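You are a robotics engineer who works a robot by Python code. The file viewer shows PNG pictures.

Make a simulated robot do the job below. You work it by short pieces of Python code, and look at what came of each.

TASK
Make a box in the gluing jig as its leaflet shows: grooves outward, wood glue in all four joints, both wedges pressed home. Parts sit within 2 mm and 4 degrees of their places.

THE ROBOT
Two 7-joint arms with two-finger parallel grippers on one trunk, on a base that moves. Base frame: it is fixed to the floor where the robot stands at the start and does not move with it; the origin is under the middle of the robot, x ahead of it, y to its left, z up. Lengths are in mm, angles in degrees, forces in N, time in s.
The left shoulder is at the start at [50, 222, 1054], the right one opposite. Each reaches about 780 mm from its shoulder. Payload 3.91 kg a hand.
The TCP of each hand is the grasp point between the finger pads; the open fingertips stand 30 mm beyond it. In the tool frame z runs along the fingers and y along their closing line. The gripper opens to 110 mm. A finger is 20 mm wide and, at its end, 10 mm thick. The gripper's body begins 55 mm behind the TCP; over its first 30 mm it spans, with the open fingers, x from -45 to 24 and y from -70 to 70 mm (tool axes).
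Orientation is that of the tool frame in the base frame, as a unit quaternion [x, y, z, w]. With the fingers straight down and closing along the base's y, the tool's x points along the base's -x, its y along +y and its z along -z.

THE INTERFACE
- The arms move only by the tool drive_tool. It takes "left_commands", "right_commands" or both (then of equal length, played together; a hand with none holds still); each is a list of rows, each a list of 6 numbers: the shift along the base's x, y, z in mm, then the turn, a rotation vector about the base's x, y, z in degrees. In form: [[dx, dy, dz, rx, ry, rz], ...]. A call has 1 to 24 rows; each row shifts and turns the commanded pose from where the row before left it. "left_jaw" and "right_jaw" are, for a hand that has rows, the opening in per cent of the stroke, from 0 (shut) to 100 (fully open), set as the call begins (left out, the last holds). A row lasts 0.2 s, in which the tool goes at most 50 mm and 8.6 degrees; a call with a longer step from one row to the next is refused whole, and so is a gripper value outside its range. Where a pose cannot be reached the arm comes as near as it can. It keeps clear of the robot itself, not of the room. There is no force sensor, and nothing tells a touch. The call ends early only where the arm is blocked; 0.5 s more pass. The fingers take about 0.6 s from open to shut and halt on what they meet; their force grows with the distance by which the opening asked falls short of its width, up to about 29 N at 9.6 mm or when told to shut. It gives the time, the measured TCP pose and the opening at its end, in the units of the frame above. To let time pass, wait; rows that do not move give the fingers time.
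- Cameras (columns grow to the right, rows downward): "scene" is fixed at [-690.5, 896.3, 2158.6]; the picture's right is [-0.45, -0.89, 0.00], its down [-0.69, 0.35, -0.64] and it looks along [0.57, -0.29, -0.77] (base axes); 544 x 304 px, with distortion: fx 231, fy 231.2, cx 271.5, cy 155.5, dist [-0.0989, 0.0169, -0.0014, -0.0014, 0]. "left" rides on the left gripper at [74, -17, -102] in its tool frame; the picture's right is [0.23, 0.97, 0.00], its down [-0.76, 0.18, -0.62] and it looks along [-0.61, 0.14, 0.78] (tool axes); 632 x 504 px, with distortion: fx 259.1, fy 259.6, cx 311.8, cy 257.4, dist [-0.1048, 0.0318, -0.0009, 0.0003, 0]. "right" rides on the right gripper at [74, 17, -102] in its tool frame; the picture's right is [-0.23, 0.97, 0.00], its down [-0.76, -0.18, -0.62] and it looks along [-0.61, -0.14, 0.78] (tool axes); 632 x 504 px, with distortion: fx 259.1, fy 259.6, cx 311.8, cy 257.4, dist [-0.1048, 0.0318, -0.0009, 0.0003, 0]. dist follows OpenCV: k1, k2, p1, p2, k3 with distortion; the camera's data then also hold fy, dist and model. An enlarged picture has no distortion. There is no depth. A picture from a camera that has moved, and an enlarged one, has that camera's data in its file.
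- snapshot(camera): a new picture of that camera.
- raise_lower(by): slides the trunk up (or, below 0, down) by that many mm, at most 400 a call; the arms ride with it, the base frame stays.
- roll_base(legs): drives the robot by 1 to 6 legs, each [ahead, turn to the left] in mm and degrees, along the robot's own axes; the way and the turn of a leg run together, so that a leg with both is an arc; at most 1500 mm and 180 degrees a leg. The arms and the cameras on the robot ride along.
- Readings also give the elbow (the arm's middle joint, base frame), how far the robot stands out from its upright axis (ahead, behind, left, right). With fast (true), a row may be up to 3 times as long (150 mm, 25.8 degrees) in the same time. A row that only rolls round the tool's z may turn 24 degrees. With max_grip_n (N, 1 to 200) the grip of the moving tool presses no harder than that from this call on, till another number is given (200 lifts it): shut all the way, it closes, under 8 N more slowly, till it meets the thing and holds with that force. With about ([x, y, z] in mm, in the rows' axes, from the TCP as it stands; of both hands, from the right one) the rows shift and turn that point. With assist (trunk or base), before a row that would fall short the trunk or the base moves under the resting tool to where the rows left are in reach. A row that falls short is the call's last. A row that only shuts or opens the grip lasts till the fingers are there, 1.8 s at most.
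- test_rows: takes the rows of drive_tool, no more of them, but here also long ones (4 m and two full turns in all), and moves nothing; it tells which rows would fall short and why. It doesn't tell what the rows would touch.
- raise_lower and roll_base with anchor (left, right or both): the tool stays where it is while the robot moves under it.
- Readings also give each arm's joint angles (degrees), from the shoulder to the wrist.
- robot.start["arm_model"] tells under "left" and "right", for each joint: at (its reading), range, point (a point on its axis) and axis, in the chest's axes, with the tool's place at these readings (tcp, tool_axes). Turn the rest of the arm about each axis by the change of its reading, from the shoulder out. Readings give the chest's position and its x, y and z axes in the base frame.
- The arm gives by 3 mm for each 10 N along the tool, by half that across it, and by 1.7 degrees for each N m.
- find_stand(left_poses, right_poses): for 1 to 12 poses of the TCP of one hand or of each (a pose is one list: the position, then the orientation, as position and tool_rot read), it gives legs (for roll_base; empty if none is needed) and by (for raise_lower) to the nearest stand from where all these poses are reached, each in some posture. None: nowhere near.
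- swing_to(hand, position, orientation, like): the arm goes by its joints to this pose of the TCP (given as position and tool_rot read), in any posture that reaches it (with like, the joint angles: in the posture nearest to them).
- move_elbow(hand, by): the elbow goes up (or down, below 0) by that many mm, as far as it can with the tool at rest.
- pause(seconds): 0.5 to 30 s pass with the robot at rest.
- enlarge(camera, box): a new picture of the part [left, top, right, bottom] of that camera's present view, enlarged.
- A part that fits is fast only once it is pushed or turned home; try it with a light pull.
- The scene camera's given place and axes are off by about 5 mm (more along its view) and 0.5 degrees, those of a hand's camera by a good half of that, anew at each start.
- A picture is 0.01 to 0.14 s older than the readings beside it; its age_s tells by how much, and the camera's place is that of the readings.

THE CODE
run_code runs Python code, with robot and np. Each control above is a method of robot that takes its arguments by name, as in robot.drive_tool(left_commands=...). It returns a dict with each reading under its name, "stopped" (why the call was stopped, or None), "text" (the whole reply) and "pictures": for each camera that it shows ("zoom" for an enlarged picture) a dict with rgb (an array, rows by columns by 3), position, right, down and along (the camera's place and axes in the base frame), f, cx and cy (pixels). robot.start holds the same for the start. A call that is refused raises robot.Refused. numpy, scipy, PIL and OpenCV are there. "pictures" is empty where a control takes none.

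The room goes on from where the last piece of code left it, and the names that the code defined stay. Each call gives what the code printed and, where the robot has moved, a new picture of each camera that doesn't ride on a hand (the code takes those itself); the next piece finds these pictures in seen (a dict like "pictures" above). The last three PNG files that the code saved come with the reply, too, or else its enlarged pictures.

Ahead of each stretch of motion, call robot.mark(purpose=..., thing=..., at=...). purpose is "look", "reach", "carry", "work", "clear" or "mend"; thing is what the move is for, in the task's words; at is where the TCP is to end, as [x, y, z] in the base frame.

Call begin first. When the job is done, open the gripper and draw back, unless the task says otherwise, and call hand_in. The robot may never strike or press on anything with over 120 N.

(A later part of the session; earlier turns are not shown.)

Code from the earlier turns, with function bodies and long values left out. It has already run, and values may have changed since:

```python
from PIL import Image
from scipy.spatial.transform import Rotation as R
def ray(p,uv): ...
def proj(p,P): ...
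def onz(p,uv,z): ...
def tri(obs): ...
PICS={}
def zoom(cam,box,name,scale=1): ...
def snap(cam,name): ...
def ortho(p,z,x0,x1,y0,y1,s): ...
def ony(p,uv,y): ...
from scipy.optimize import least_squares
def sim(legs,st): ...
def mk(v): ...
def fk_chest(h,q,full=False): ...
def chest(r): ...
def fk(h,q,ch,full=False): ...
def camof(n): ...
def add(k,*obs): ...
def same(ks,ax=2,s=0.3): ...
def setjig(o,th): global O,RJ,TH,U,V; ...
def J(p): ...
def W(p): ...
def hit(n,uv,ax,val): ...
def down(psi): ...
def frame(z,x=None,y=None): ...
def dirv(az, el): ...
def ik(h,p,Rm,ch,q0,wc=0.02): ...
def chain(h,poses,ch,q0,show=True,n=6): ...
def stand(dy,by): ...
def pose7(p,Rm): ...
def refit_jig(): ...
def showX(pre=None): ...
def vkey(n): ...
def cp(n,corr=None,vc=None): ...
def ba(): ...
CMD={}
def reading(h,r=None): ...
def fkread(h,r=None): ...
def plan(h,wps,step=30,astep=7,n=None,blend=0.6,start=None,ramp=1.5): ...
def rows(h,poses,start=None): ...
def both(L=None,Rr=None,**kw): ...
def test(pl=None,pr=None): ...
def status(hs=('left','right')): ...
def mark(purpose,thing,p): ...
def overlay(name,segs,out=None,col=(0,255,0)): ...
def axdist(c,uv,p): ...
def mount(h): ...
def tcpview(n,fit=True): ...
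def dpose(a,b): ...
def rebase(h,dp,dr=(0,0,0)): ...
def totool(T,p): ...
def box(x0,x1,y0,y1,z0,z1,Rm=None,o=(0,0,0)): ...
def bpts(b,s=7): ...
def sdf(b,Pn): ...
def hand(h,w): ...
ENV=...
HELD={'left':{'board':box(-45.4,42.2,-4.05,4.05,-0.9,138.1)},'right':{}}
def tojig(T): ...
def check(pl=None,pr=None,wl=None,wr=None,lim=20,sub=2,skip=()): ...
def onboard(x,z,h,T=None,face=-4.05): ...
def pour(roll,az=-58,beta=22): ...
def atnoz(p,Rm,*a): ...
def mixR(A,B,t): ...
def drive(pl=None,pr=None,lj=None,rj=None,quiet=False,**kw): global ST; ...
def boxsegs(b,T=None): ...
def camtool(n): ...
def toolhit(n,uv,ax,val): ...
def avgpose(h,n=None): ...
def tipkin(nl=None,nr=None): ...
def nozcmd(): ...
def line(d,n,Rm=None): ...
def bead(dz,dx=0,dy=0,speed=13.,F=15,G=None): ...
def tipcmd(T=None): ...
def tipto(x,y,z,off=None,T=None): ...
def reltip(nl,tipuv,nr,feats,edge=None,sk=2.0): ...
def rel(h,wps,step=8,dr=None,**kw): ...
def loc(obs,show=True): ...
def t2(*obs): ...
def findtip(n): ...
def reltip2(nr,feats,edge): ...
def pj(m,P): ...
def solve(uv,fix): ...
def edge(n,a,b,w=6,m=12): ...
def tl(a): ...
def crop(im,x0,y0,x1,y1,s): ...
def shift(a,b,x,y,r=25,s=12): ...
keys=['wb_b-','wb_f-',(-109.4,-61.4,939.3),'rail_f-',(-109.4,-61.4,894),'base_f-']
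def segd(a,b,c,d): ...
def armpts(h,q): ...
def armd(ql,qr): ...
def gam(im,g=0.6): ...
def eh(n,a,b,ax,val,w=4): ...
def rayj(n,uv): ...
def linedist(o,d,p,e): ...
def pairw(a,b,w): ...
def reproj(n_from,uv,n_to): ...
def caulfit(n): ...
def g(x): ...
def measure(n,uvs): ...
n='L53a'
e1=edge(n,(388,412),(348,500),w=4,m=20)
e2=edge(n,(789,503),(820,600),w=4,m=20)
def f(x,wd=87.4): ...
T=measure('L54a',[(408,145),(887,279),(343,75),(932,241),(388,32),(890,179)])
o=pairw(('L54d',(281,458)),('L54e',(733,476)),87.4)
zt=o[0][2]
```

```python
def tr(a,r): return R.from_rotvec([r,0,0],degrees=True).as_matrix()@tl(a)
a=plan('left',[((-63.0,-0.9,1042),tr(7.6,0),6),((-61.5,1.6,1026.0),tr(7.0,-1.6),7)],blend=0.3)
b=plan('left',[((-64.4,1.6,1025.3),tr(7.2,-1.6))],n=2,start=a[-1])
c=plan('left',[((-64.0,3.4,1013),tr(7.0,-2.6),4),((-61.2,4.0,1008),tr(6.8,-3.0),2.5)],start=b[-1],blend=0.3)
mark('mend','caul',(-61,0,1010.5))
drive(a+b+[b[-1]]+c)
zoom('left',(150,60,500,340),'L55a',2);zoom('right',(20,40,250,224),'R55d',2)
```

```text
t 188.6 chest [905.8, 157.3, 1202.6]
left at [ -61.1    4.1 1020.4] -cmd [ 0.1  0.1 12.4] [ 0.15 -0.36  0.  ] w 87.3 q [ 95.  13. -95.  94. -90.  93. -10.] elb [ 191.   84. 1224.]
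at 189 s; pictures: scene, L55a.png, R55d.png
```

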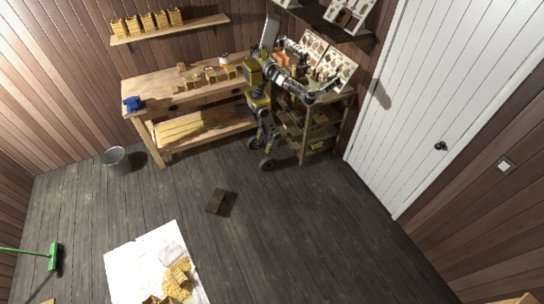

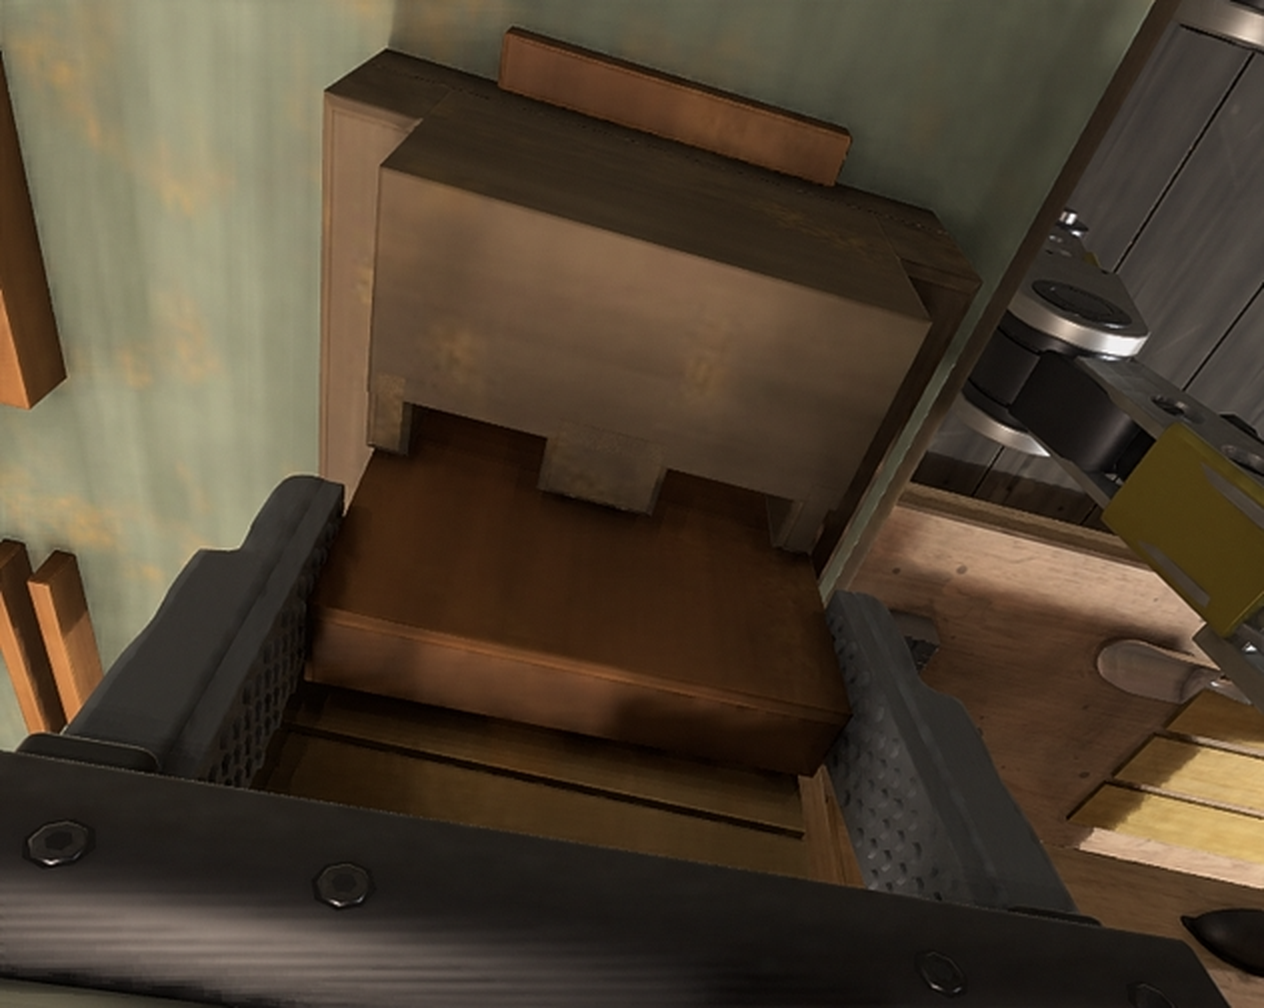

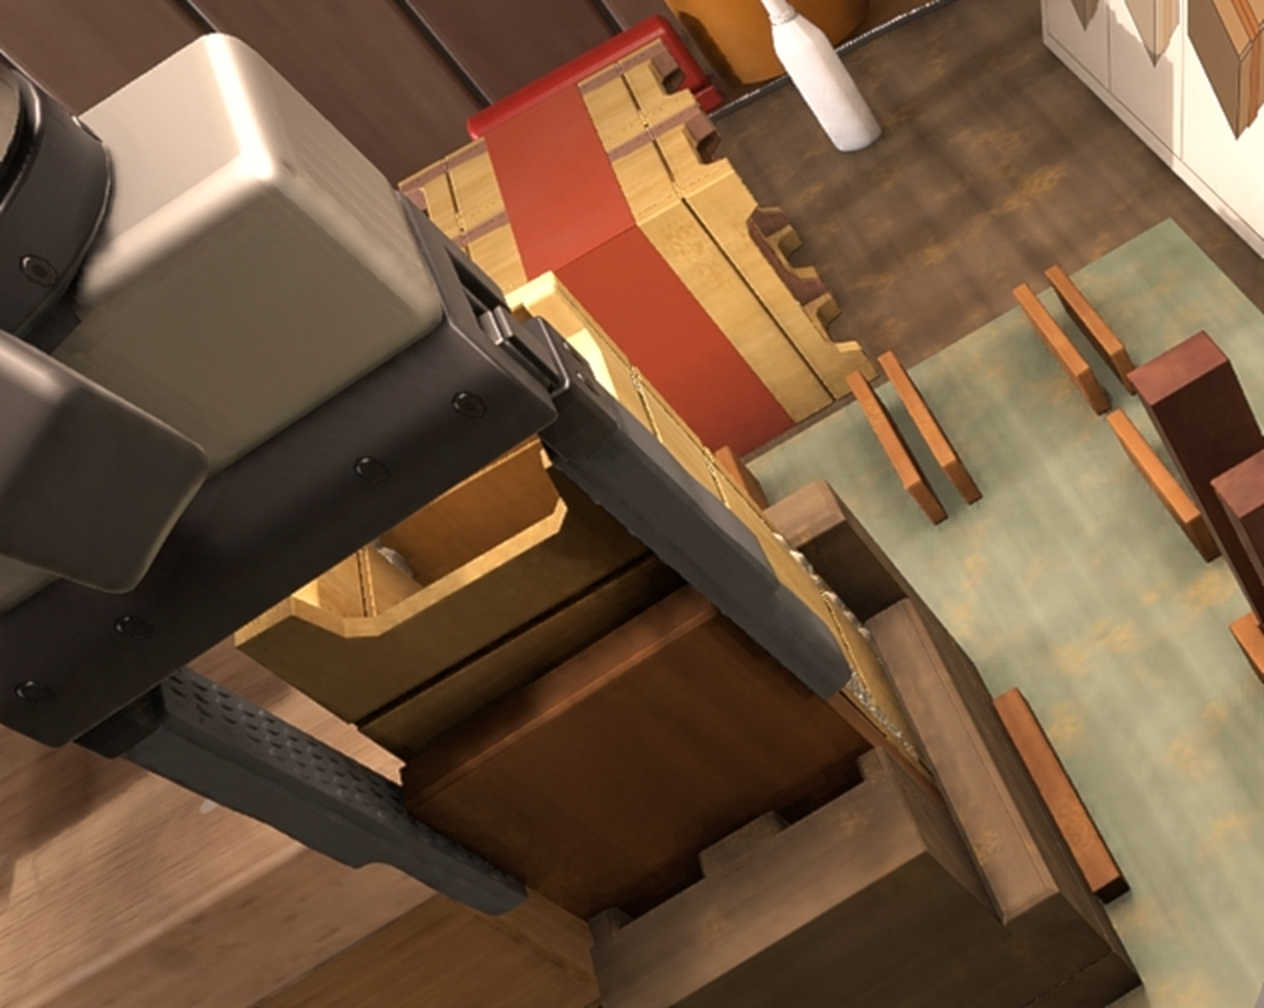

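```python
T=measure('L55a',[(382,165),(930,322),(325,91),(981,282),(386,49),(933,211)])
zoom('left',(225,160,325,240),'L55b',2)
zoom('left',(325,170,425,270),'L55c',2)
zoom('left',(205,215,425,317),'L55d',2)
zoom('right',(130,130,210,210),'R55b',2)
Image.fromarray(gam(PICS['L55d']['rgb'],.7)).save('o.png')
```

```text
loc max res mm 0.39 tcp [ -60.6    3.1 1020.9] -cmd [ 0.6 -0.9 12.9] [ 0.19 -0.43  0.  ]
at 189 s; pictures: L55d.png, R55b.png, o.png
```

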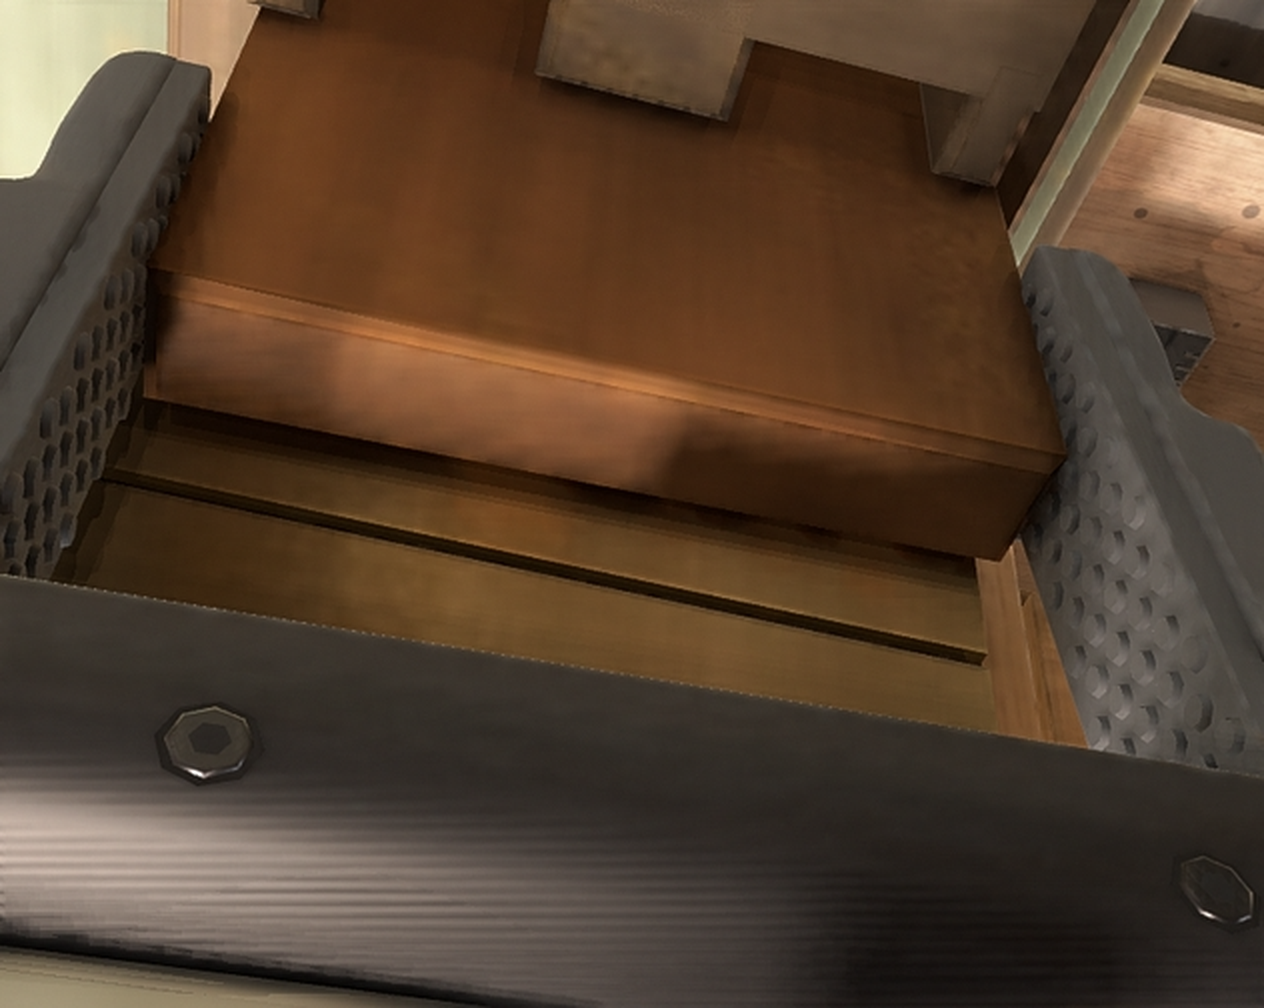

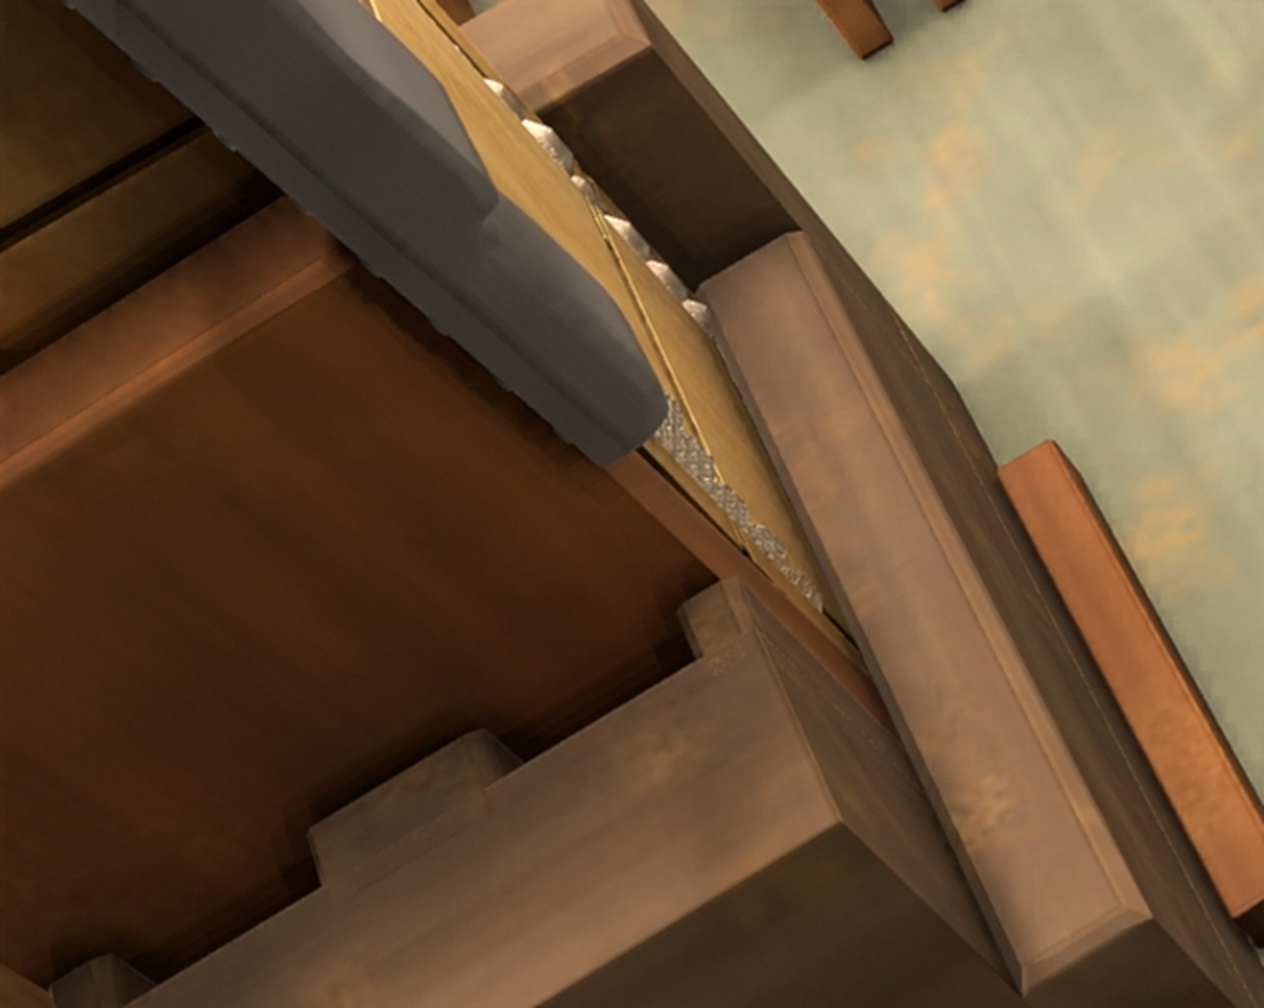

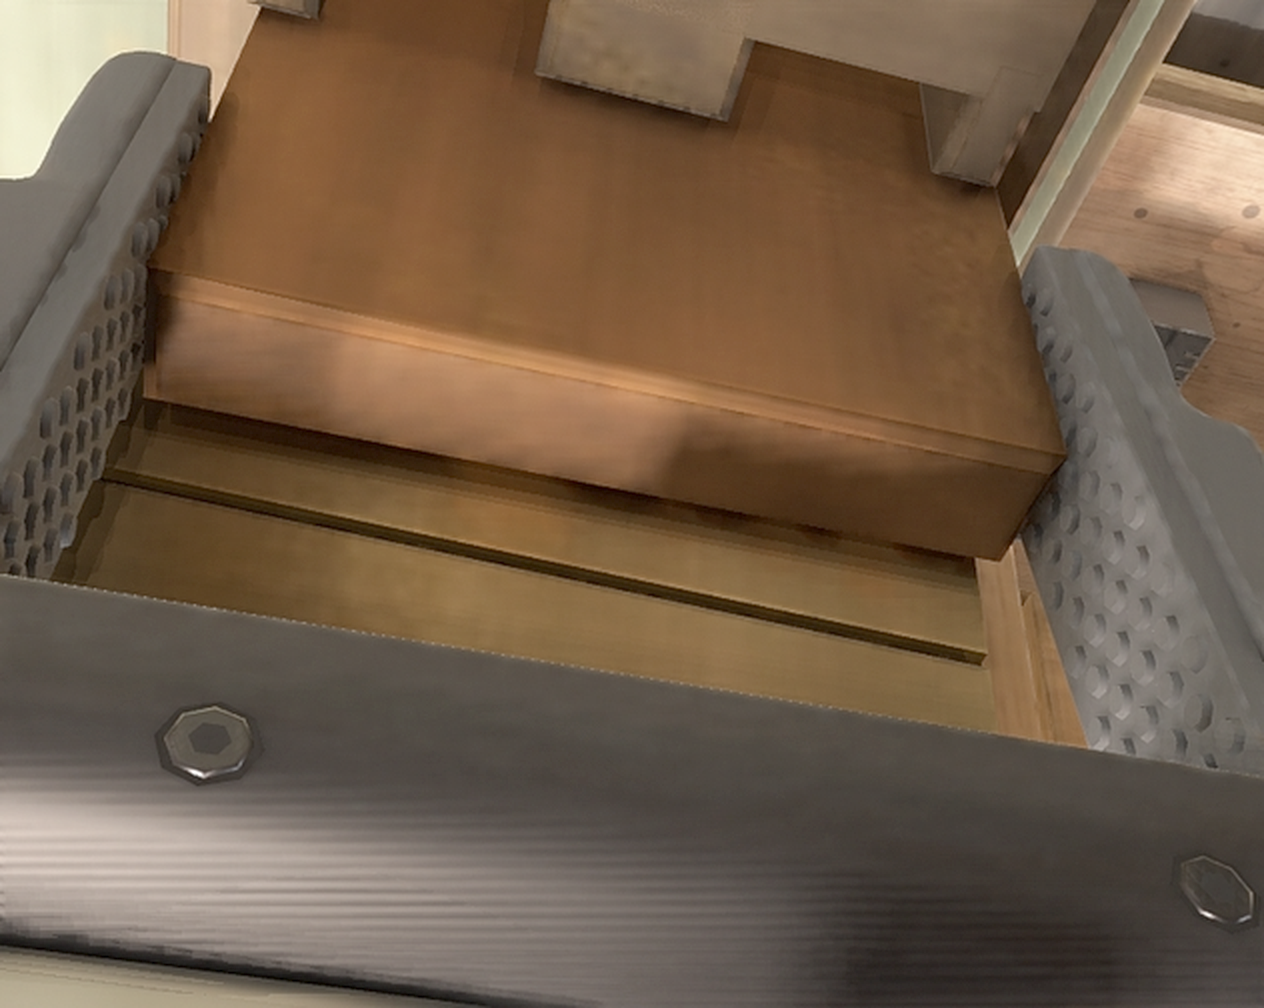

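```python
def fitcaul(nL,aL,bL,nR,aR,bR,ntop,ta,tb,wd=87.2):
    e1=edge(nL,aL,bL,w=6,m=16);e2=edge(nR,aR,bR,w=6,m=16);e3=edge(ntop,ta,tb,w=5,m=20)
    def f(x):
        u0,v0,tilt,roll,h=x
        Rm=R.from_rotvec([np.radians(roll),0,0]).as_matrix()@R.from_rotvec([0,-np.radians(tilt),0]).as_matrix();c=np.array([u0,v0,970.]);o=[]
        for n,ee,s in ((nL,e1,-1),(nR,e2,1)):
            for uv in ee[:2]: o.append(linedist(*rayj(n,uv),c+Rm@[0,s*wd/2,0],Rm[:,2]))
        for uv in e3[:2]: o.append(linedist(*rayj(ntop,uv),c+Rm@[14.0,0,h],Rm[:,1]))
        return o
    s=least_squares(f,[-62,0,1,0,46]);print('u0,v0,tilt,roll,top',s.x.round(2),np.round(s.fun,2),[round(e[2],2) for e in (e1,e2,e3)]);return s.x
fitcaul('L55d',(256,18),(216,105),'L55d',(1000,200),(1018,268),'L55d',(200,408),(950,551))
fitcaul('L52b',(304,293),(224,470),'L52c',(651,428),(698,560),'L52a',(350,679),(780,757))
fitcaul('L54a',(388,412),(348,500),'L54a',(789,503),(820,600),'L54a',(350,679),(780,757))
```

```text
u0,v0,tilt,roll,top [-62.25   0.98   1.1   -1.81  48.42] [-0.02  0.02 -0.01  0.01  0.01 -0.01] [np.float64(0.1), np.float64(0.15), np.float64(0.13)]
u0,v0,tilt,roll,top [-62.32  -0.23   1.73   0.13  48.01] [-0.02  0.02 -0.01  0.01  0.01 -0.01] [np.float64(0.11), np.float64(0.13), np.float64(0.39)]
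u0,v0,tilt,roll,top [-62.62   0.52   4.06  -0.18  71.9 ] [-0.01  0.01 -0.    0.    0.01 -0.01] [np.float64(0.1), np.float64(0.37), np.float64(0.19)]
at 189 s; pictures: none, as the robot has not moved
```

```python
a=plan('left',[((-61.2,-0.9,1019.5),tr(6.8,0))],n=4)
mark('clear','caul',(-62,0,1065))
drive(a,quiet=True)
drive([CMD['left']],lj=100)
HELD['left']={}
ENV['caul']=box(-62.5,-45.5,-43.7,43.7,922,1018)
zoom('left',(150,60,500,340),'L56a',2)
up=plan('left',[((-63,-1,1062),tr(4,0),22),((-62,-25,1074),down(180),25),((-58,-95,1072),down(180),30),((-37.5,-160,1058),down(180),25),((-37.2,-165.3,1042),down(180),14)],blend=0.5)
for p,_ in up: print(J(p).round(0),end=' ')
check(up[:4],None,wl=110,lim=15);check(up,None,wl=40,lim=15);test(up)
```

```text
t 190.2 chest [904.8, 156.6, 1202.9]
left at [ -60.3    0.  1019.6] -cmd [0.9 0.9 0.1] [0.11 0.15 0.17] w 110.1 q [ 94.  13. -94.  91. -87.  93. -12.] elb [ 191.   83. 1220.]
[ -62.   -1. 1027.] [ -62.   -1. 1046.] [ -63.   -9. 1064.] [ -62.  -32. 1072.] [ -60.  -60. 1073.] [ -58.  -89. 1072.] [ -52. -114. 1068.] [ -45. -136. 1063.] [ -39. -156. 1057.] [ -37. -164. 1046.] [ -37. -165. 1042.] clearance [((6.0, 3.5), ('L:tip+1', 'B')), ((7.7, 3.0), ('L:fin+1', 'B')), ((9.4, 2.5), ('L:tip+1', 'caul')), ((10.4, 0.5), ('L:fin+1', 'caul')), ((10.9, 0.5), ('L:base+1', 'B')), ((12.2, 0.5), ('L:fin-1', 'caul')), ((12.2, 0.5), ('L:tip-1', 'B')), ((12.2, 0.5), ('L:tip-1', 'caul')), ((12.6, 0.5), ('L:base-1', 'B')), ((12.7, 0.5), ('L:fin-1', 'B'))]
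clearance [((-4.6, 0.5), ('L:tip+1', 'caul')), ((-4.6, 0.5), ('L:tip-1', 'caul')), ((-2.4, 0.5), ('L:fin+1', 'caul')), ((-2.4, 0.5), ('L:fin-1', 'caul')), ((2.8, 0.5), ('L:tip+1', 'B')), ((2.8, 0.5), ('L:tip-1', 'B')), ((4.1, 0.5), ('L:base+1', 'B')), ((4.1, 0.5), ('L:base-1', 'B')), ((4.3, 0.5), ('L:fin+1', 'B')), ((4.3, 0.5), ('L:fin-1', 'B')), ((11.8, 5.5), ('L:tip+1', 'Nb')), ((12.0, 0.5), ('L:tip-1', 'Nb')), ((12.3, 0.5), ('L:base-1', 'Nb')), ((12.5, 0.5), ('L:fin-1', 'Nb'))]
11 rows: every row is in reach
at 190 s; pictures: scene, L56a.png
```

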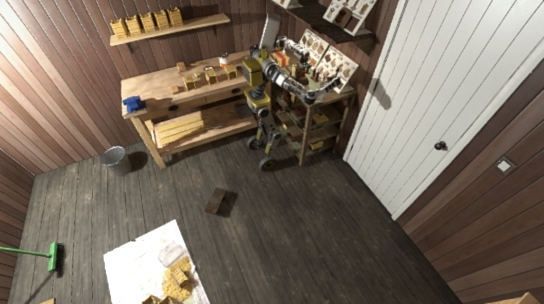

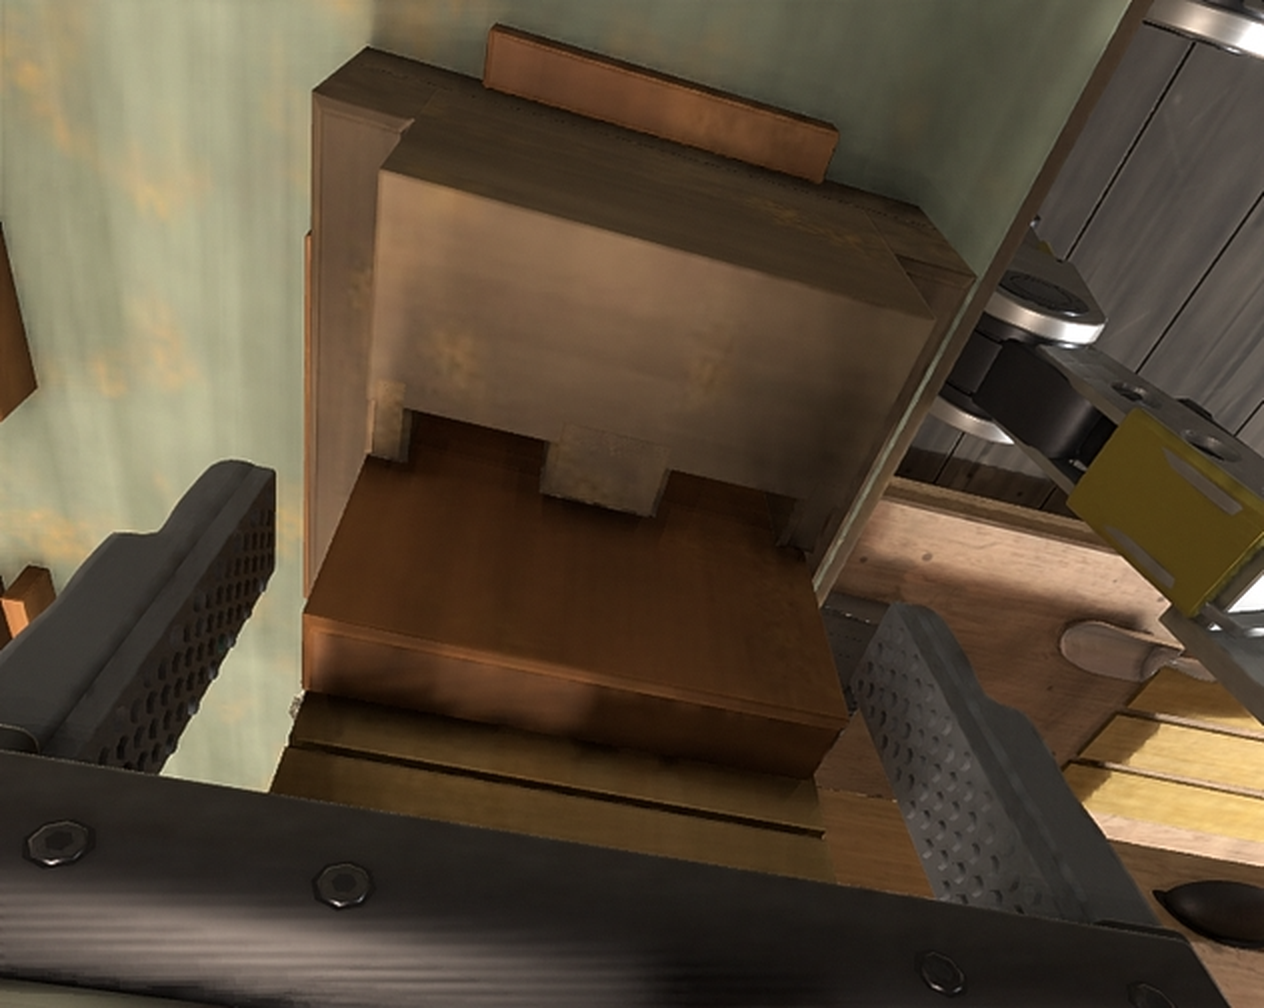

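```python
T=measure('L56a',[(382,168),(933,319),(313,91),(975,276),(367,47),(920,207)])
zoom('left',(205,200,305,300),'L56b',2)
zoom('left',(335,220,435,320),'L56c',2)
```

```text
loc max res mm 0.59 tcp [ -59.7    0.3 1019.3] -cmd [ 1.5  1.2 -0.2] [-0.13 -0.06  0.13]
at 190 s; pictures: L56b.png, L56c.png
```

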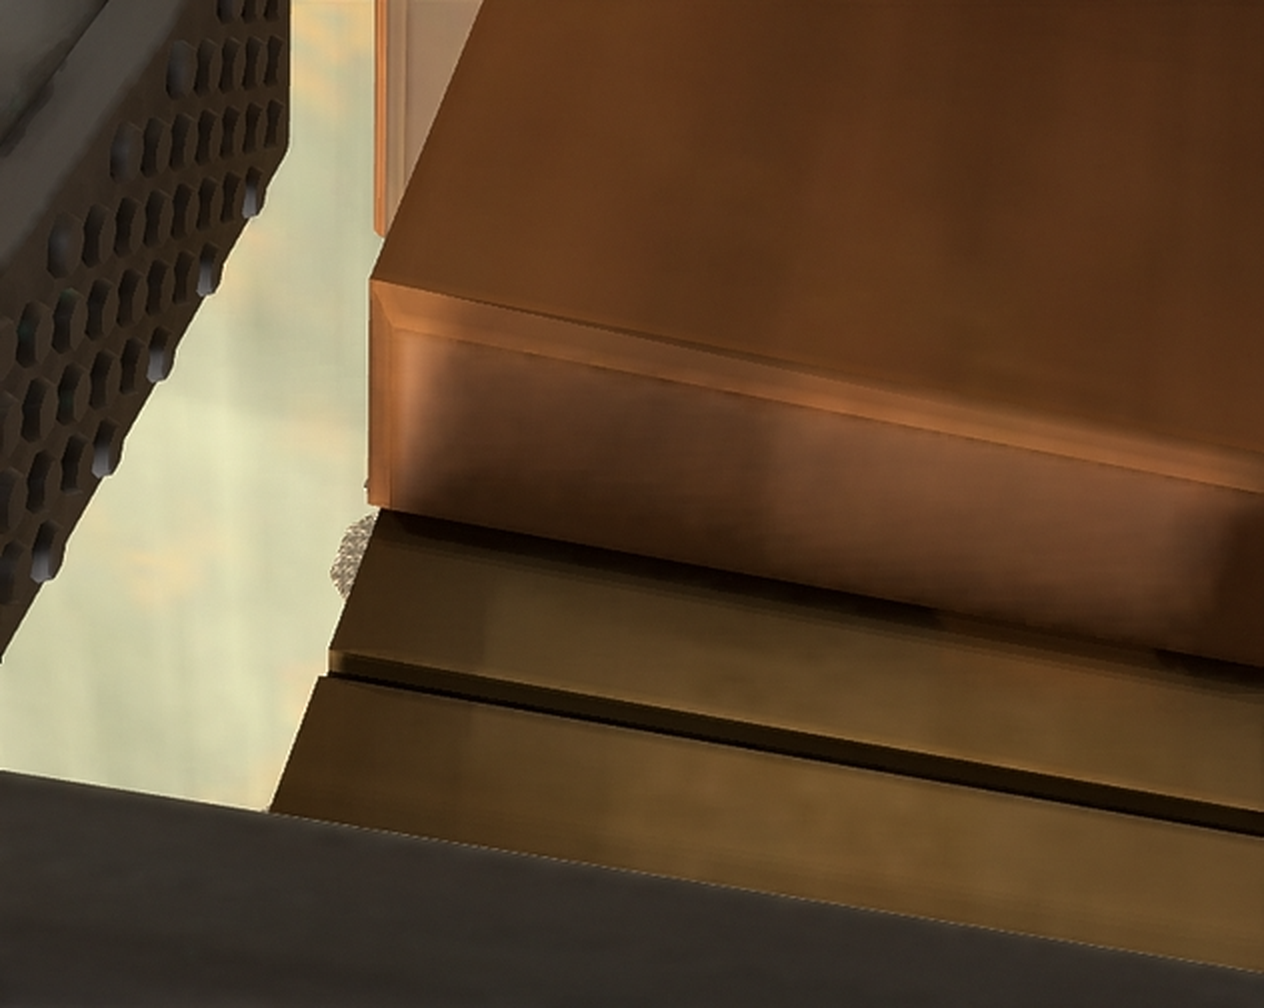

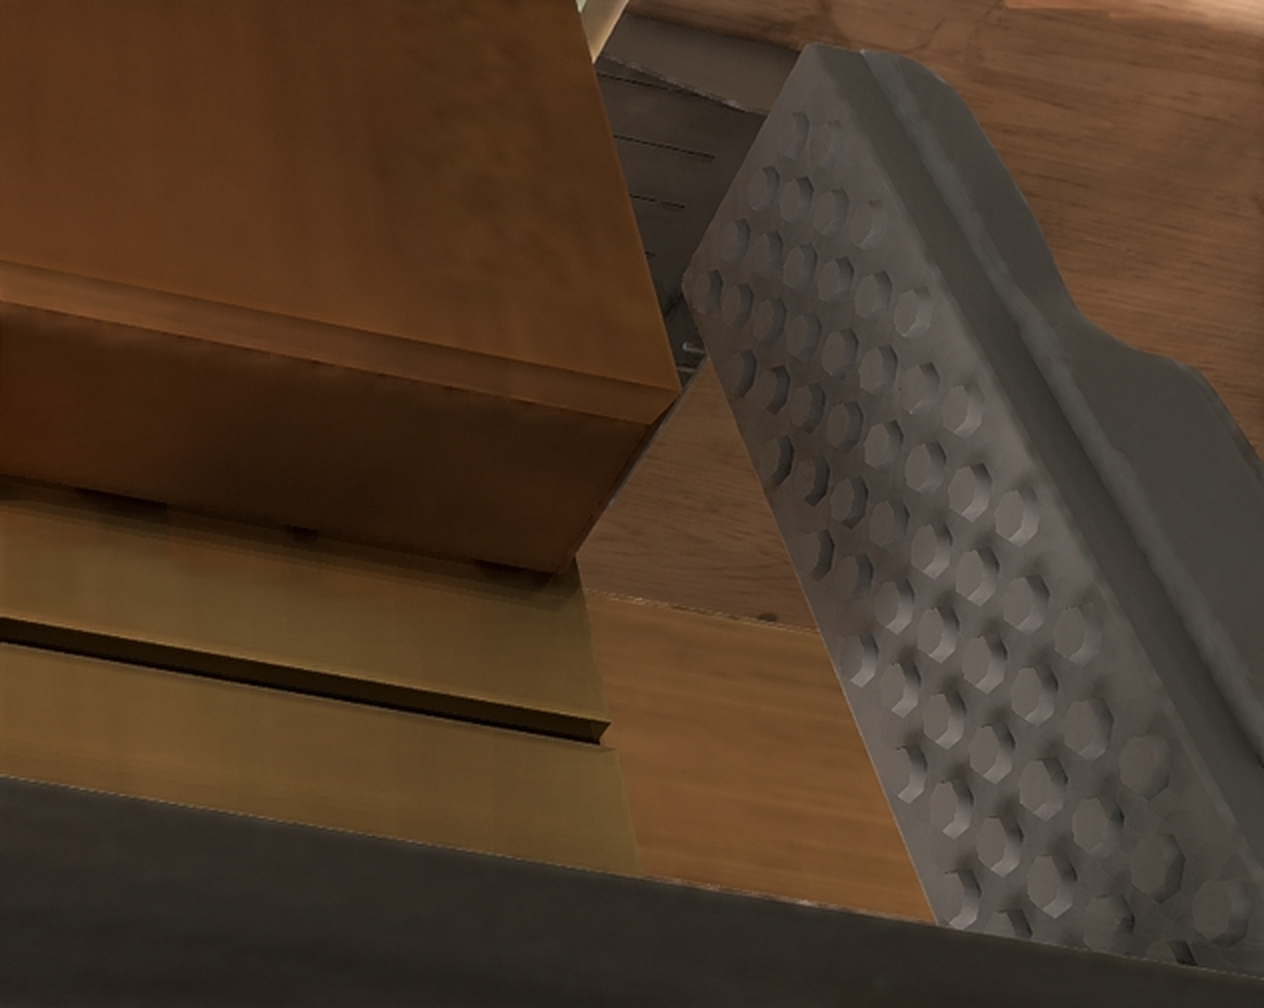

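```python
for wd in (87.0,87.4):
    o=pairw(('L56b',(371,278)),('L56c',(681,390)),wd);print(wd,'near',o,'far lower',hit('L56b',(368,503),2,o[0][2]),'top',hit('L56b',(390,325),2,o[0][2]+1.5),hit('L56b',(387,508),2,o[0][2]+1.5),hit('L56c',(564,574),2,o[0][2]+1.5))
print('groove lo',pairw(('L56b',(329,650)),('L56c',(610,723)),87.4),'hi',pairw(('L56b',(318,677)),('L56c',(612,748)),87.4))
fitcaul('L56a',(362,468),(308,598),'L56a',(811,575),(846,700),'L56a',(340,697),(780,773))
print('ribs',pairw(('L56a',(369,456)),('L56a',(813,554)),88.2))
```

```text
87.0 near [[-61.66, -43.6, 1015.87], [-61.78, 43.4, 1015.87]] far lower [ -45.6  -43.7 1015.9] top [ -60.2  -42.3 1017.4] [ -47.1  -42.4 1017.4] [ -47.3   42.7 1017.4]
87.4 near [[-61.25, -43.72, 1015.41], [-61.37, 43.68, 1015.41]] far lower [ -45.1  -43.9 1015.4] top [ -59.7  -42.4 1016.9] [ -46.6  -42.5 1016.9] [ -46.8   43.  1016.9]
groove lo [[-45.88, -42.91, 1026.79], [-45.91, 44.49, 1026.79]] hi [[-45.6, -43.02, 1028.44], [-45.78, 44.38, 1028.44]]
u0,v0,tilt,roll,top [-61.34  -0.36   0.69  -0.13  47.71] [-0.09  0.09 -0.05  0.05  0.09 -0.09] [np.float64(0.14), np.float64(0.28), np.float64(0.5)]
ribs [[-61.65, -43.43, 969.19], [-61.82, 44.77, 969.19]]
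at 190 s; pictures: none, as the robot has not moved
```

```python
a=plan('left',[((-63,-2,1066),tr(3,0))],step=22)
b=plan('left',[((-62,-30,1075),down(180),25),((-58,-95,1072),down(180),30),((-37.5,-160,1058),down(180),25),((-37.2,-165.3,1040),down(180),14)],blend=0.5,start=a[-1])
drive(a,quiet=True)
mark('reach','wedge',(-37,-165,1008))
drive(b,lj=34)
zoom('left',(150,60,500,340),'L57a',2)
```

```text
t 193.5 chest [904.8, 156.5, 1203.0]
left at [ -38.4 -164.7 1039.2] -cmd [-1.2  0.6 -0.8] [ 0.12 -0.11  0.05] w 37.1 q [ 93.  -2. -91.  35. -87.  92. -54.] elb [ 115.   83. 1218.]
at 194 s; pictures: scene, L57a.png
```

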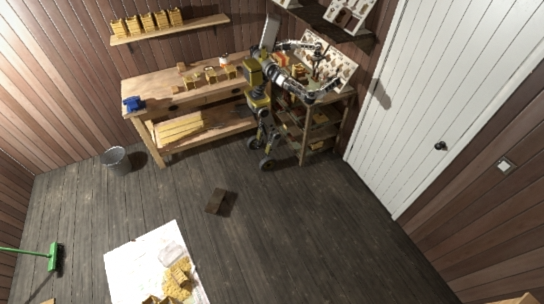

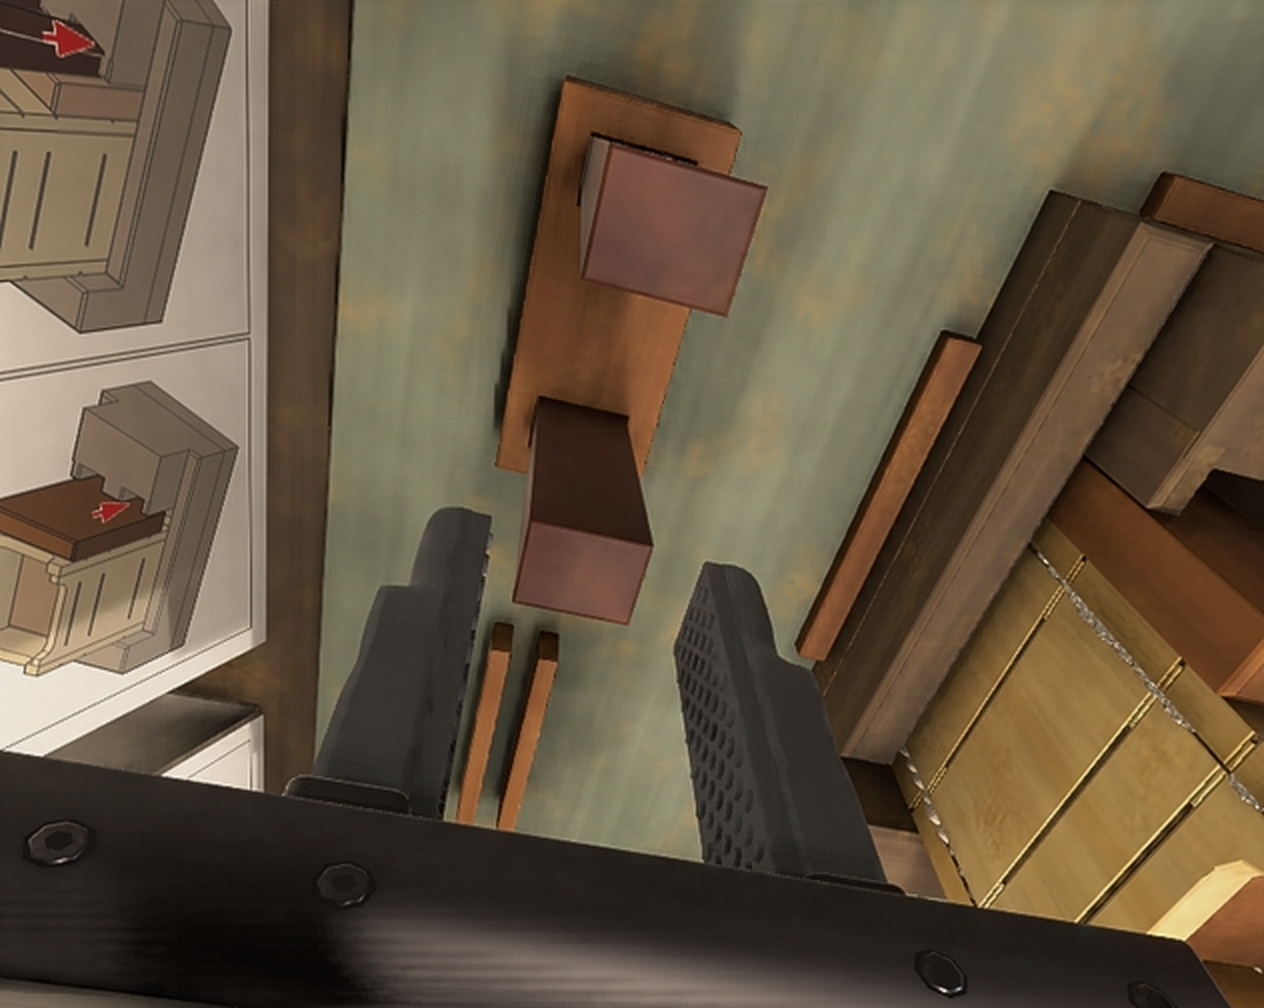

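```python
zoom('left',(410,165,510,265),'L57b',2)
zoom('left',(385,240,485,330),'L57c',2)
zoom('left',(260,150,360,250),'L57d',2)
```

```text
at 194 s; pictures: L57b.png, L57c.png, L57d.png
```

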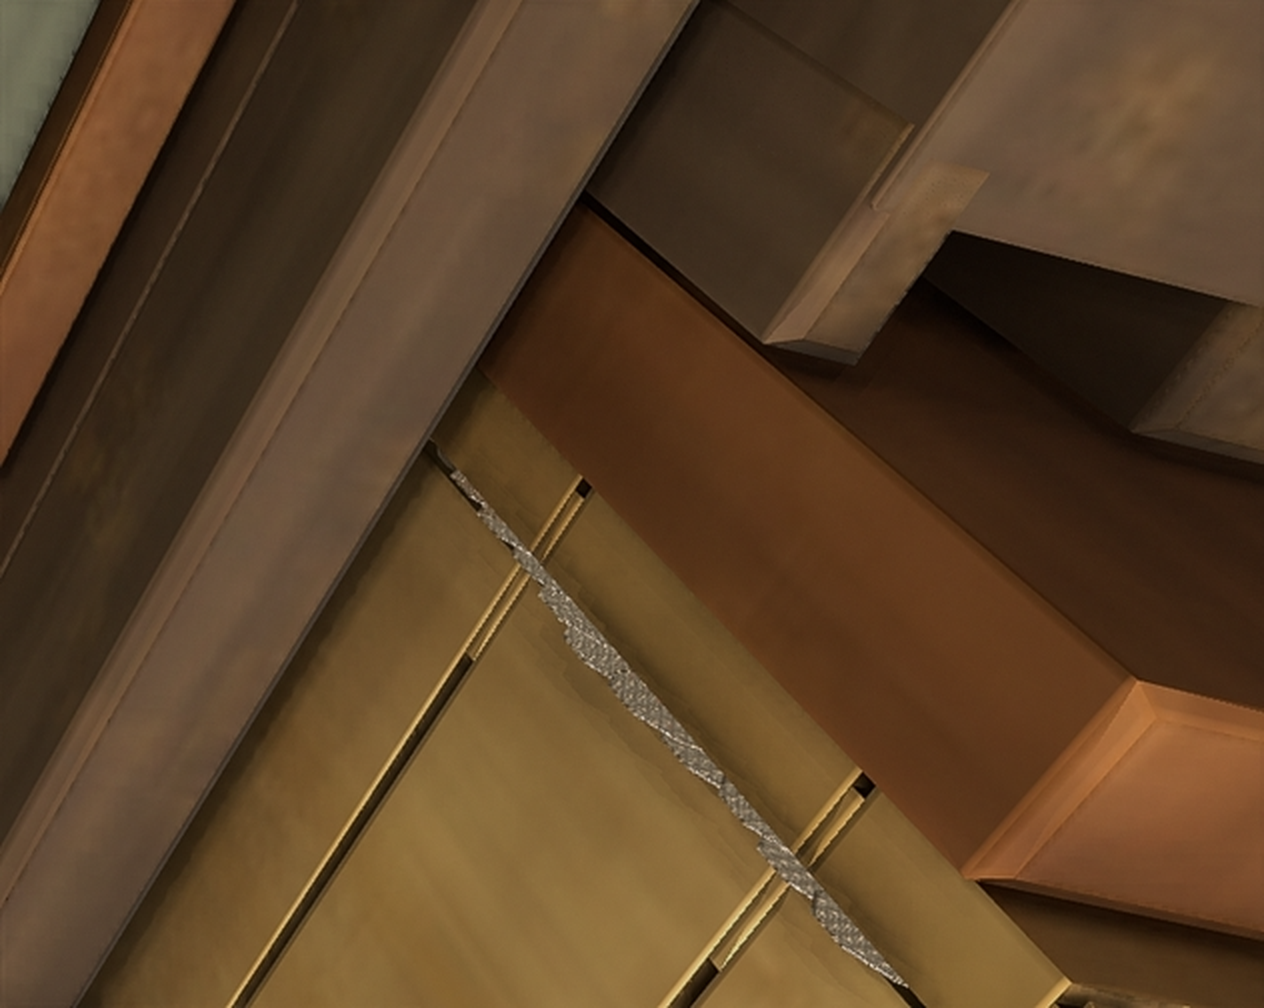

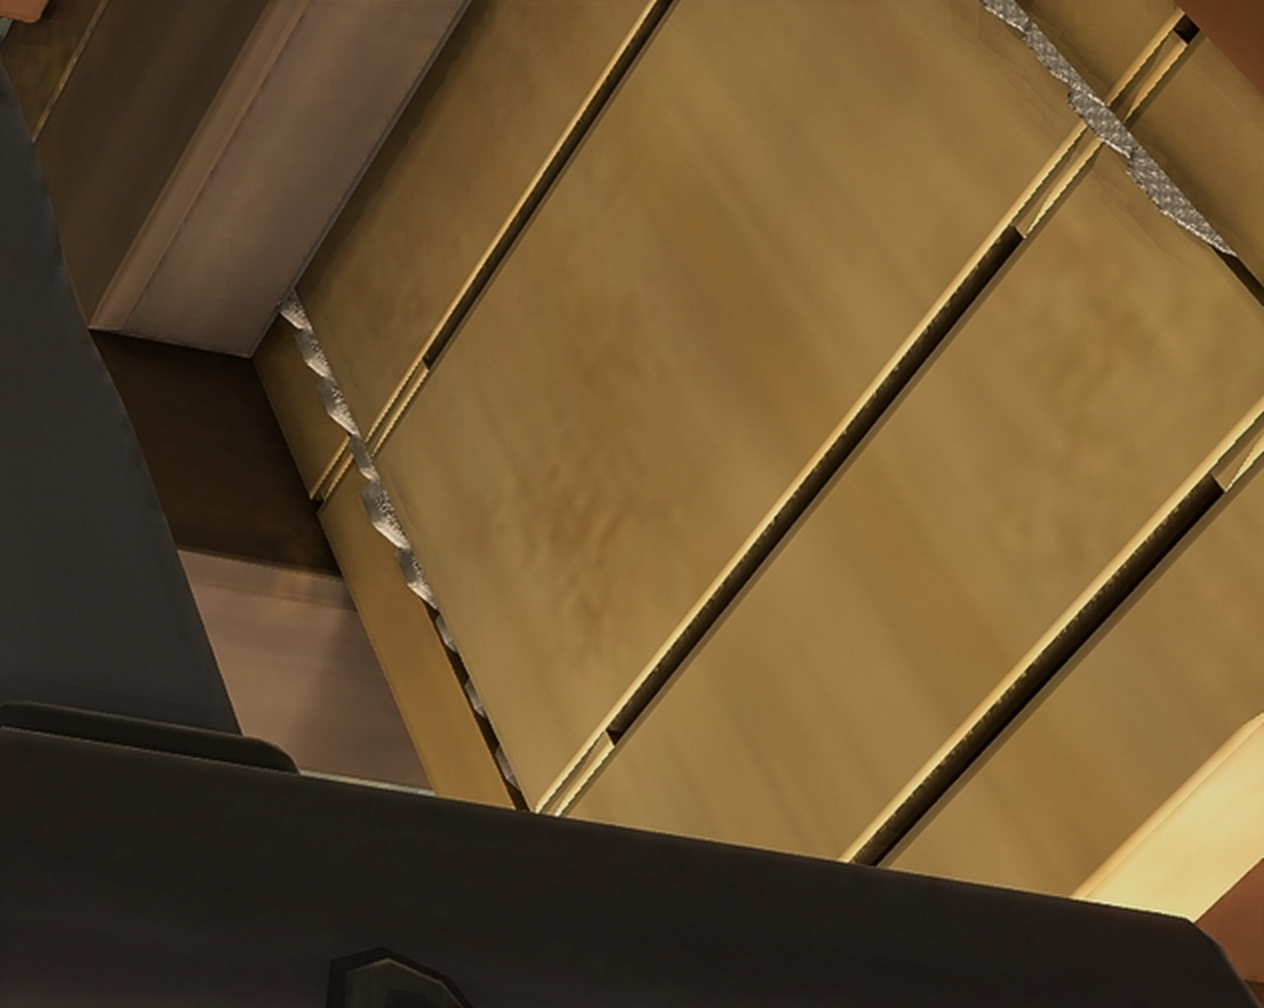

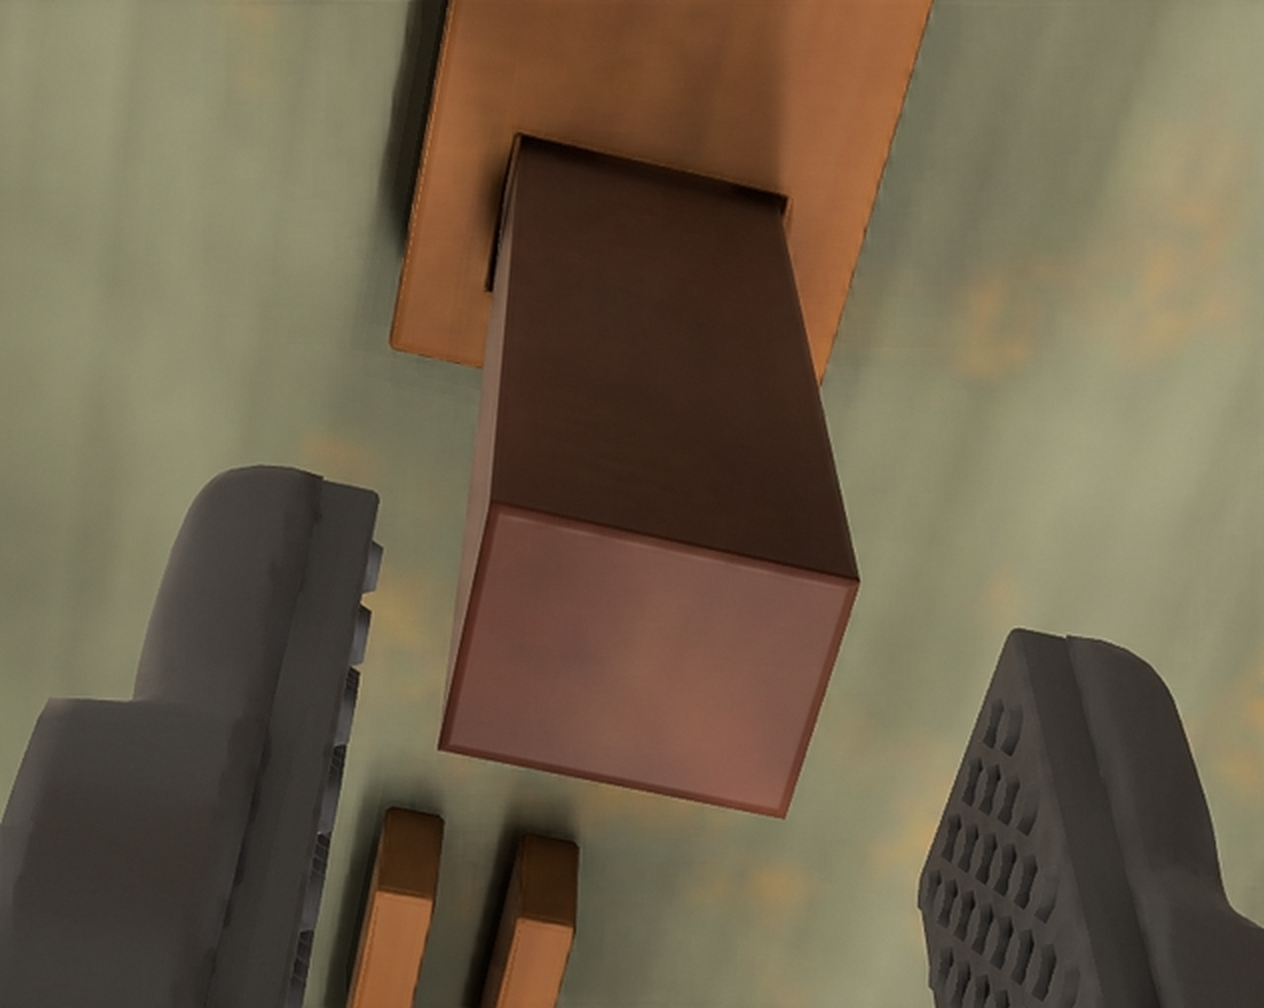

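```python
T=loc([('L57a','w1top_b-',(610,142)),('L57a','w1top_f-',(767,186)),('L57a','w1top_b+',(581,276)),('L57a','w1top_f+',(726,316)),('L57d','w2top_b-',(492,501)),('L57d','w2top_f-',(859,579)),('L57d','w2top_b+',(438,749)),('L57d','w2top_f+',(785,819)),('L57a',(-109.4,-61.4,894),(1052,190)),('L57a',(-109.4,-61.4,939.3),(1141,220))])
c4=[hit('L57d',u,2,997.4) for u in [(492,501),(859,579),(438,749),(785,819)]];print(c4)
print([hit('L57a',u,2,997.4) for u in [(610,142),(767,186),(581,276),(726,316)]])
print('tool',[toolhit('L57d',u,2,T[0][2]-997.4).round(1) for u in [(492,501),(859,579),(438,749),(785,819)]])
print('slot',[hit('L57d',u,2,912).tolist() for u in [(517,133),(789,197),(486,291)]])
print('gap',hit('L57b',(590,190),1,-44.1),hit('L57b',(583,197),1,-43.9),hit('L57b',(765,342),1,-44.1),hit('L57b',(1137,680),1,-43.9),hit('L57b',(480,368),1,-43.9))
```

```text
loc max res mm 0.87 tcp [ -37.3 -164.2 1038.6] -cmd [-0.1  1.1 -1.4] [ 0.23 -0.25 -0.28]
[array([ -43.6, -176.4,  997.4]), array([ -43.5, -152.7,  997.4]), array([ -25.2, -176.6,  997.4]), array([ -25. , -152.7,  997.4])]
[array([-103.4, -176.1,  997.4]), array([-103.3, -152.5,  997.4]), array([ -85.6, -176.3,  997.4]), array([ -85.1, -152.6,  997.4])]
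tool [array([  6.4, -12.3,  41.2]), array([ 6.5, 11.3, 41.2]), array([-11.9, -12.4,  41.2]), array([-12. ,  11.5,  41.2])]
slot [[-37.1, -177.0, 912.0], [-36.9, -151.7, 912.0], [-22.1, -177.0, 912.0]]
gap [-62.3 -44.1 939.6] [-61.4 -43.9 939. ] [-62.3 -44.1 969.1] [ -61.6  -43.9 1015.1] [-45.1 -43.9 939.3]
at 194 s; pictures: none, as the robot has not moved
```

```python
pl=rel('left',[(-0.7,-0.4,-37)],step=12)
drive(pl,quiet=True)
drive([CMD['left']],lj=0)
zoom('left',(150,60,500,340),'L58a',2)
```

```text
t 195.4 chest [904.8, 156.6, 1203.0]
left at [ -39.8 -163.1 1002.9] -cmd [-1.9  2.6 -0.1] [ 0.   -0.11  0.05] w 23.0 q [ 90.  -2. -92.  36. -89.  89. -53.] elb [ 115.   80. 1200.]
at 195 s; pictures: scene, L58a.png
```

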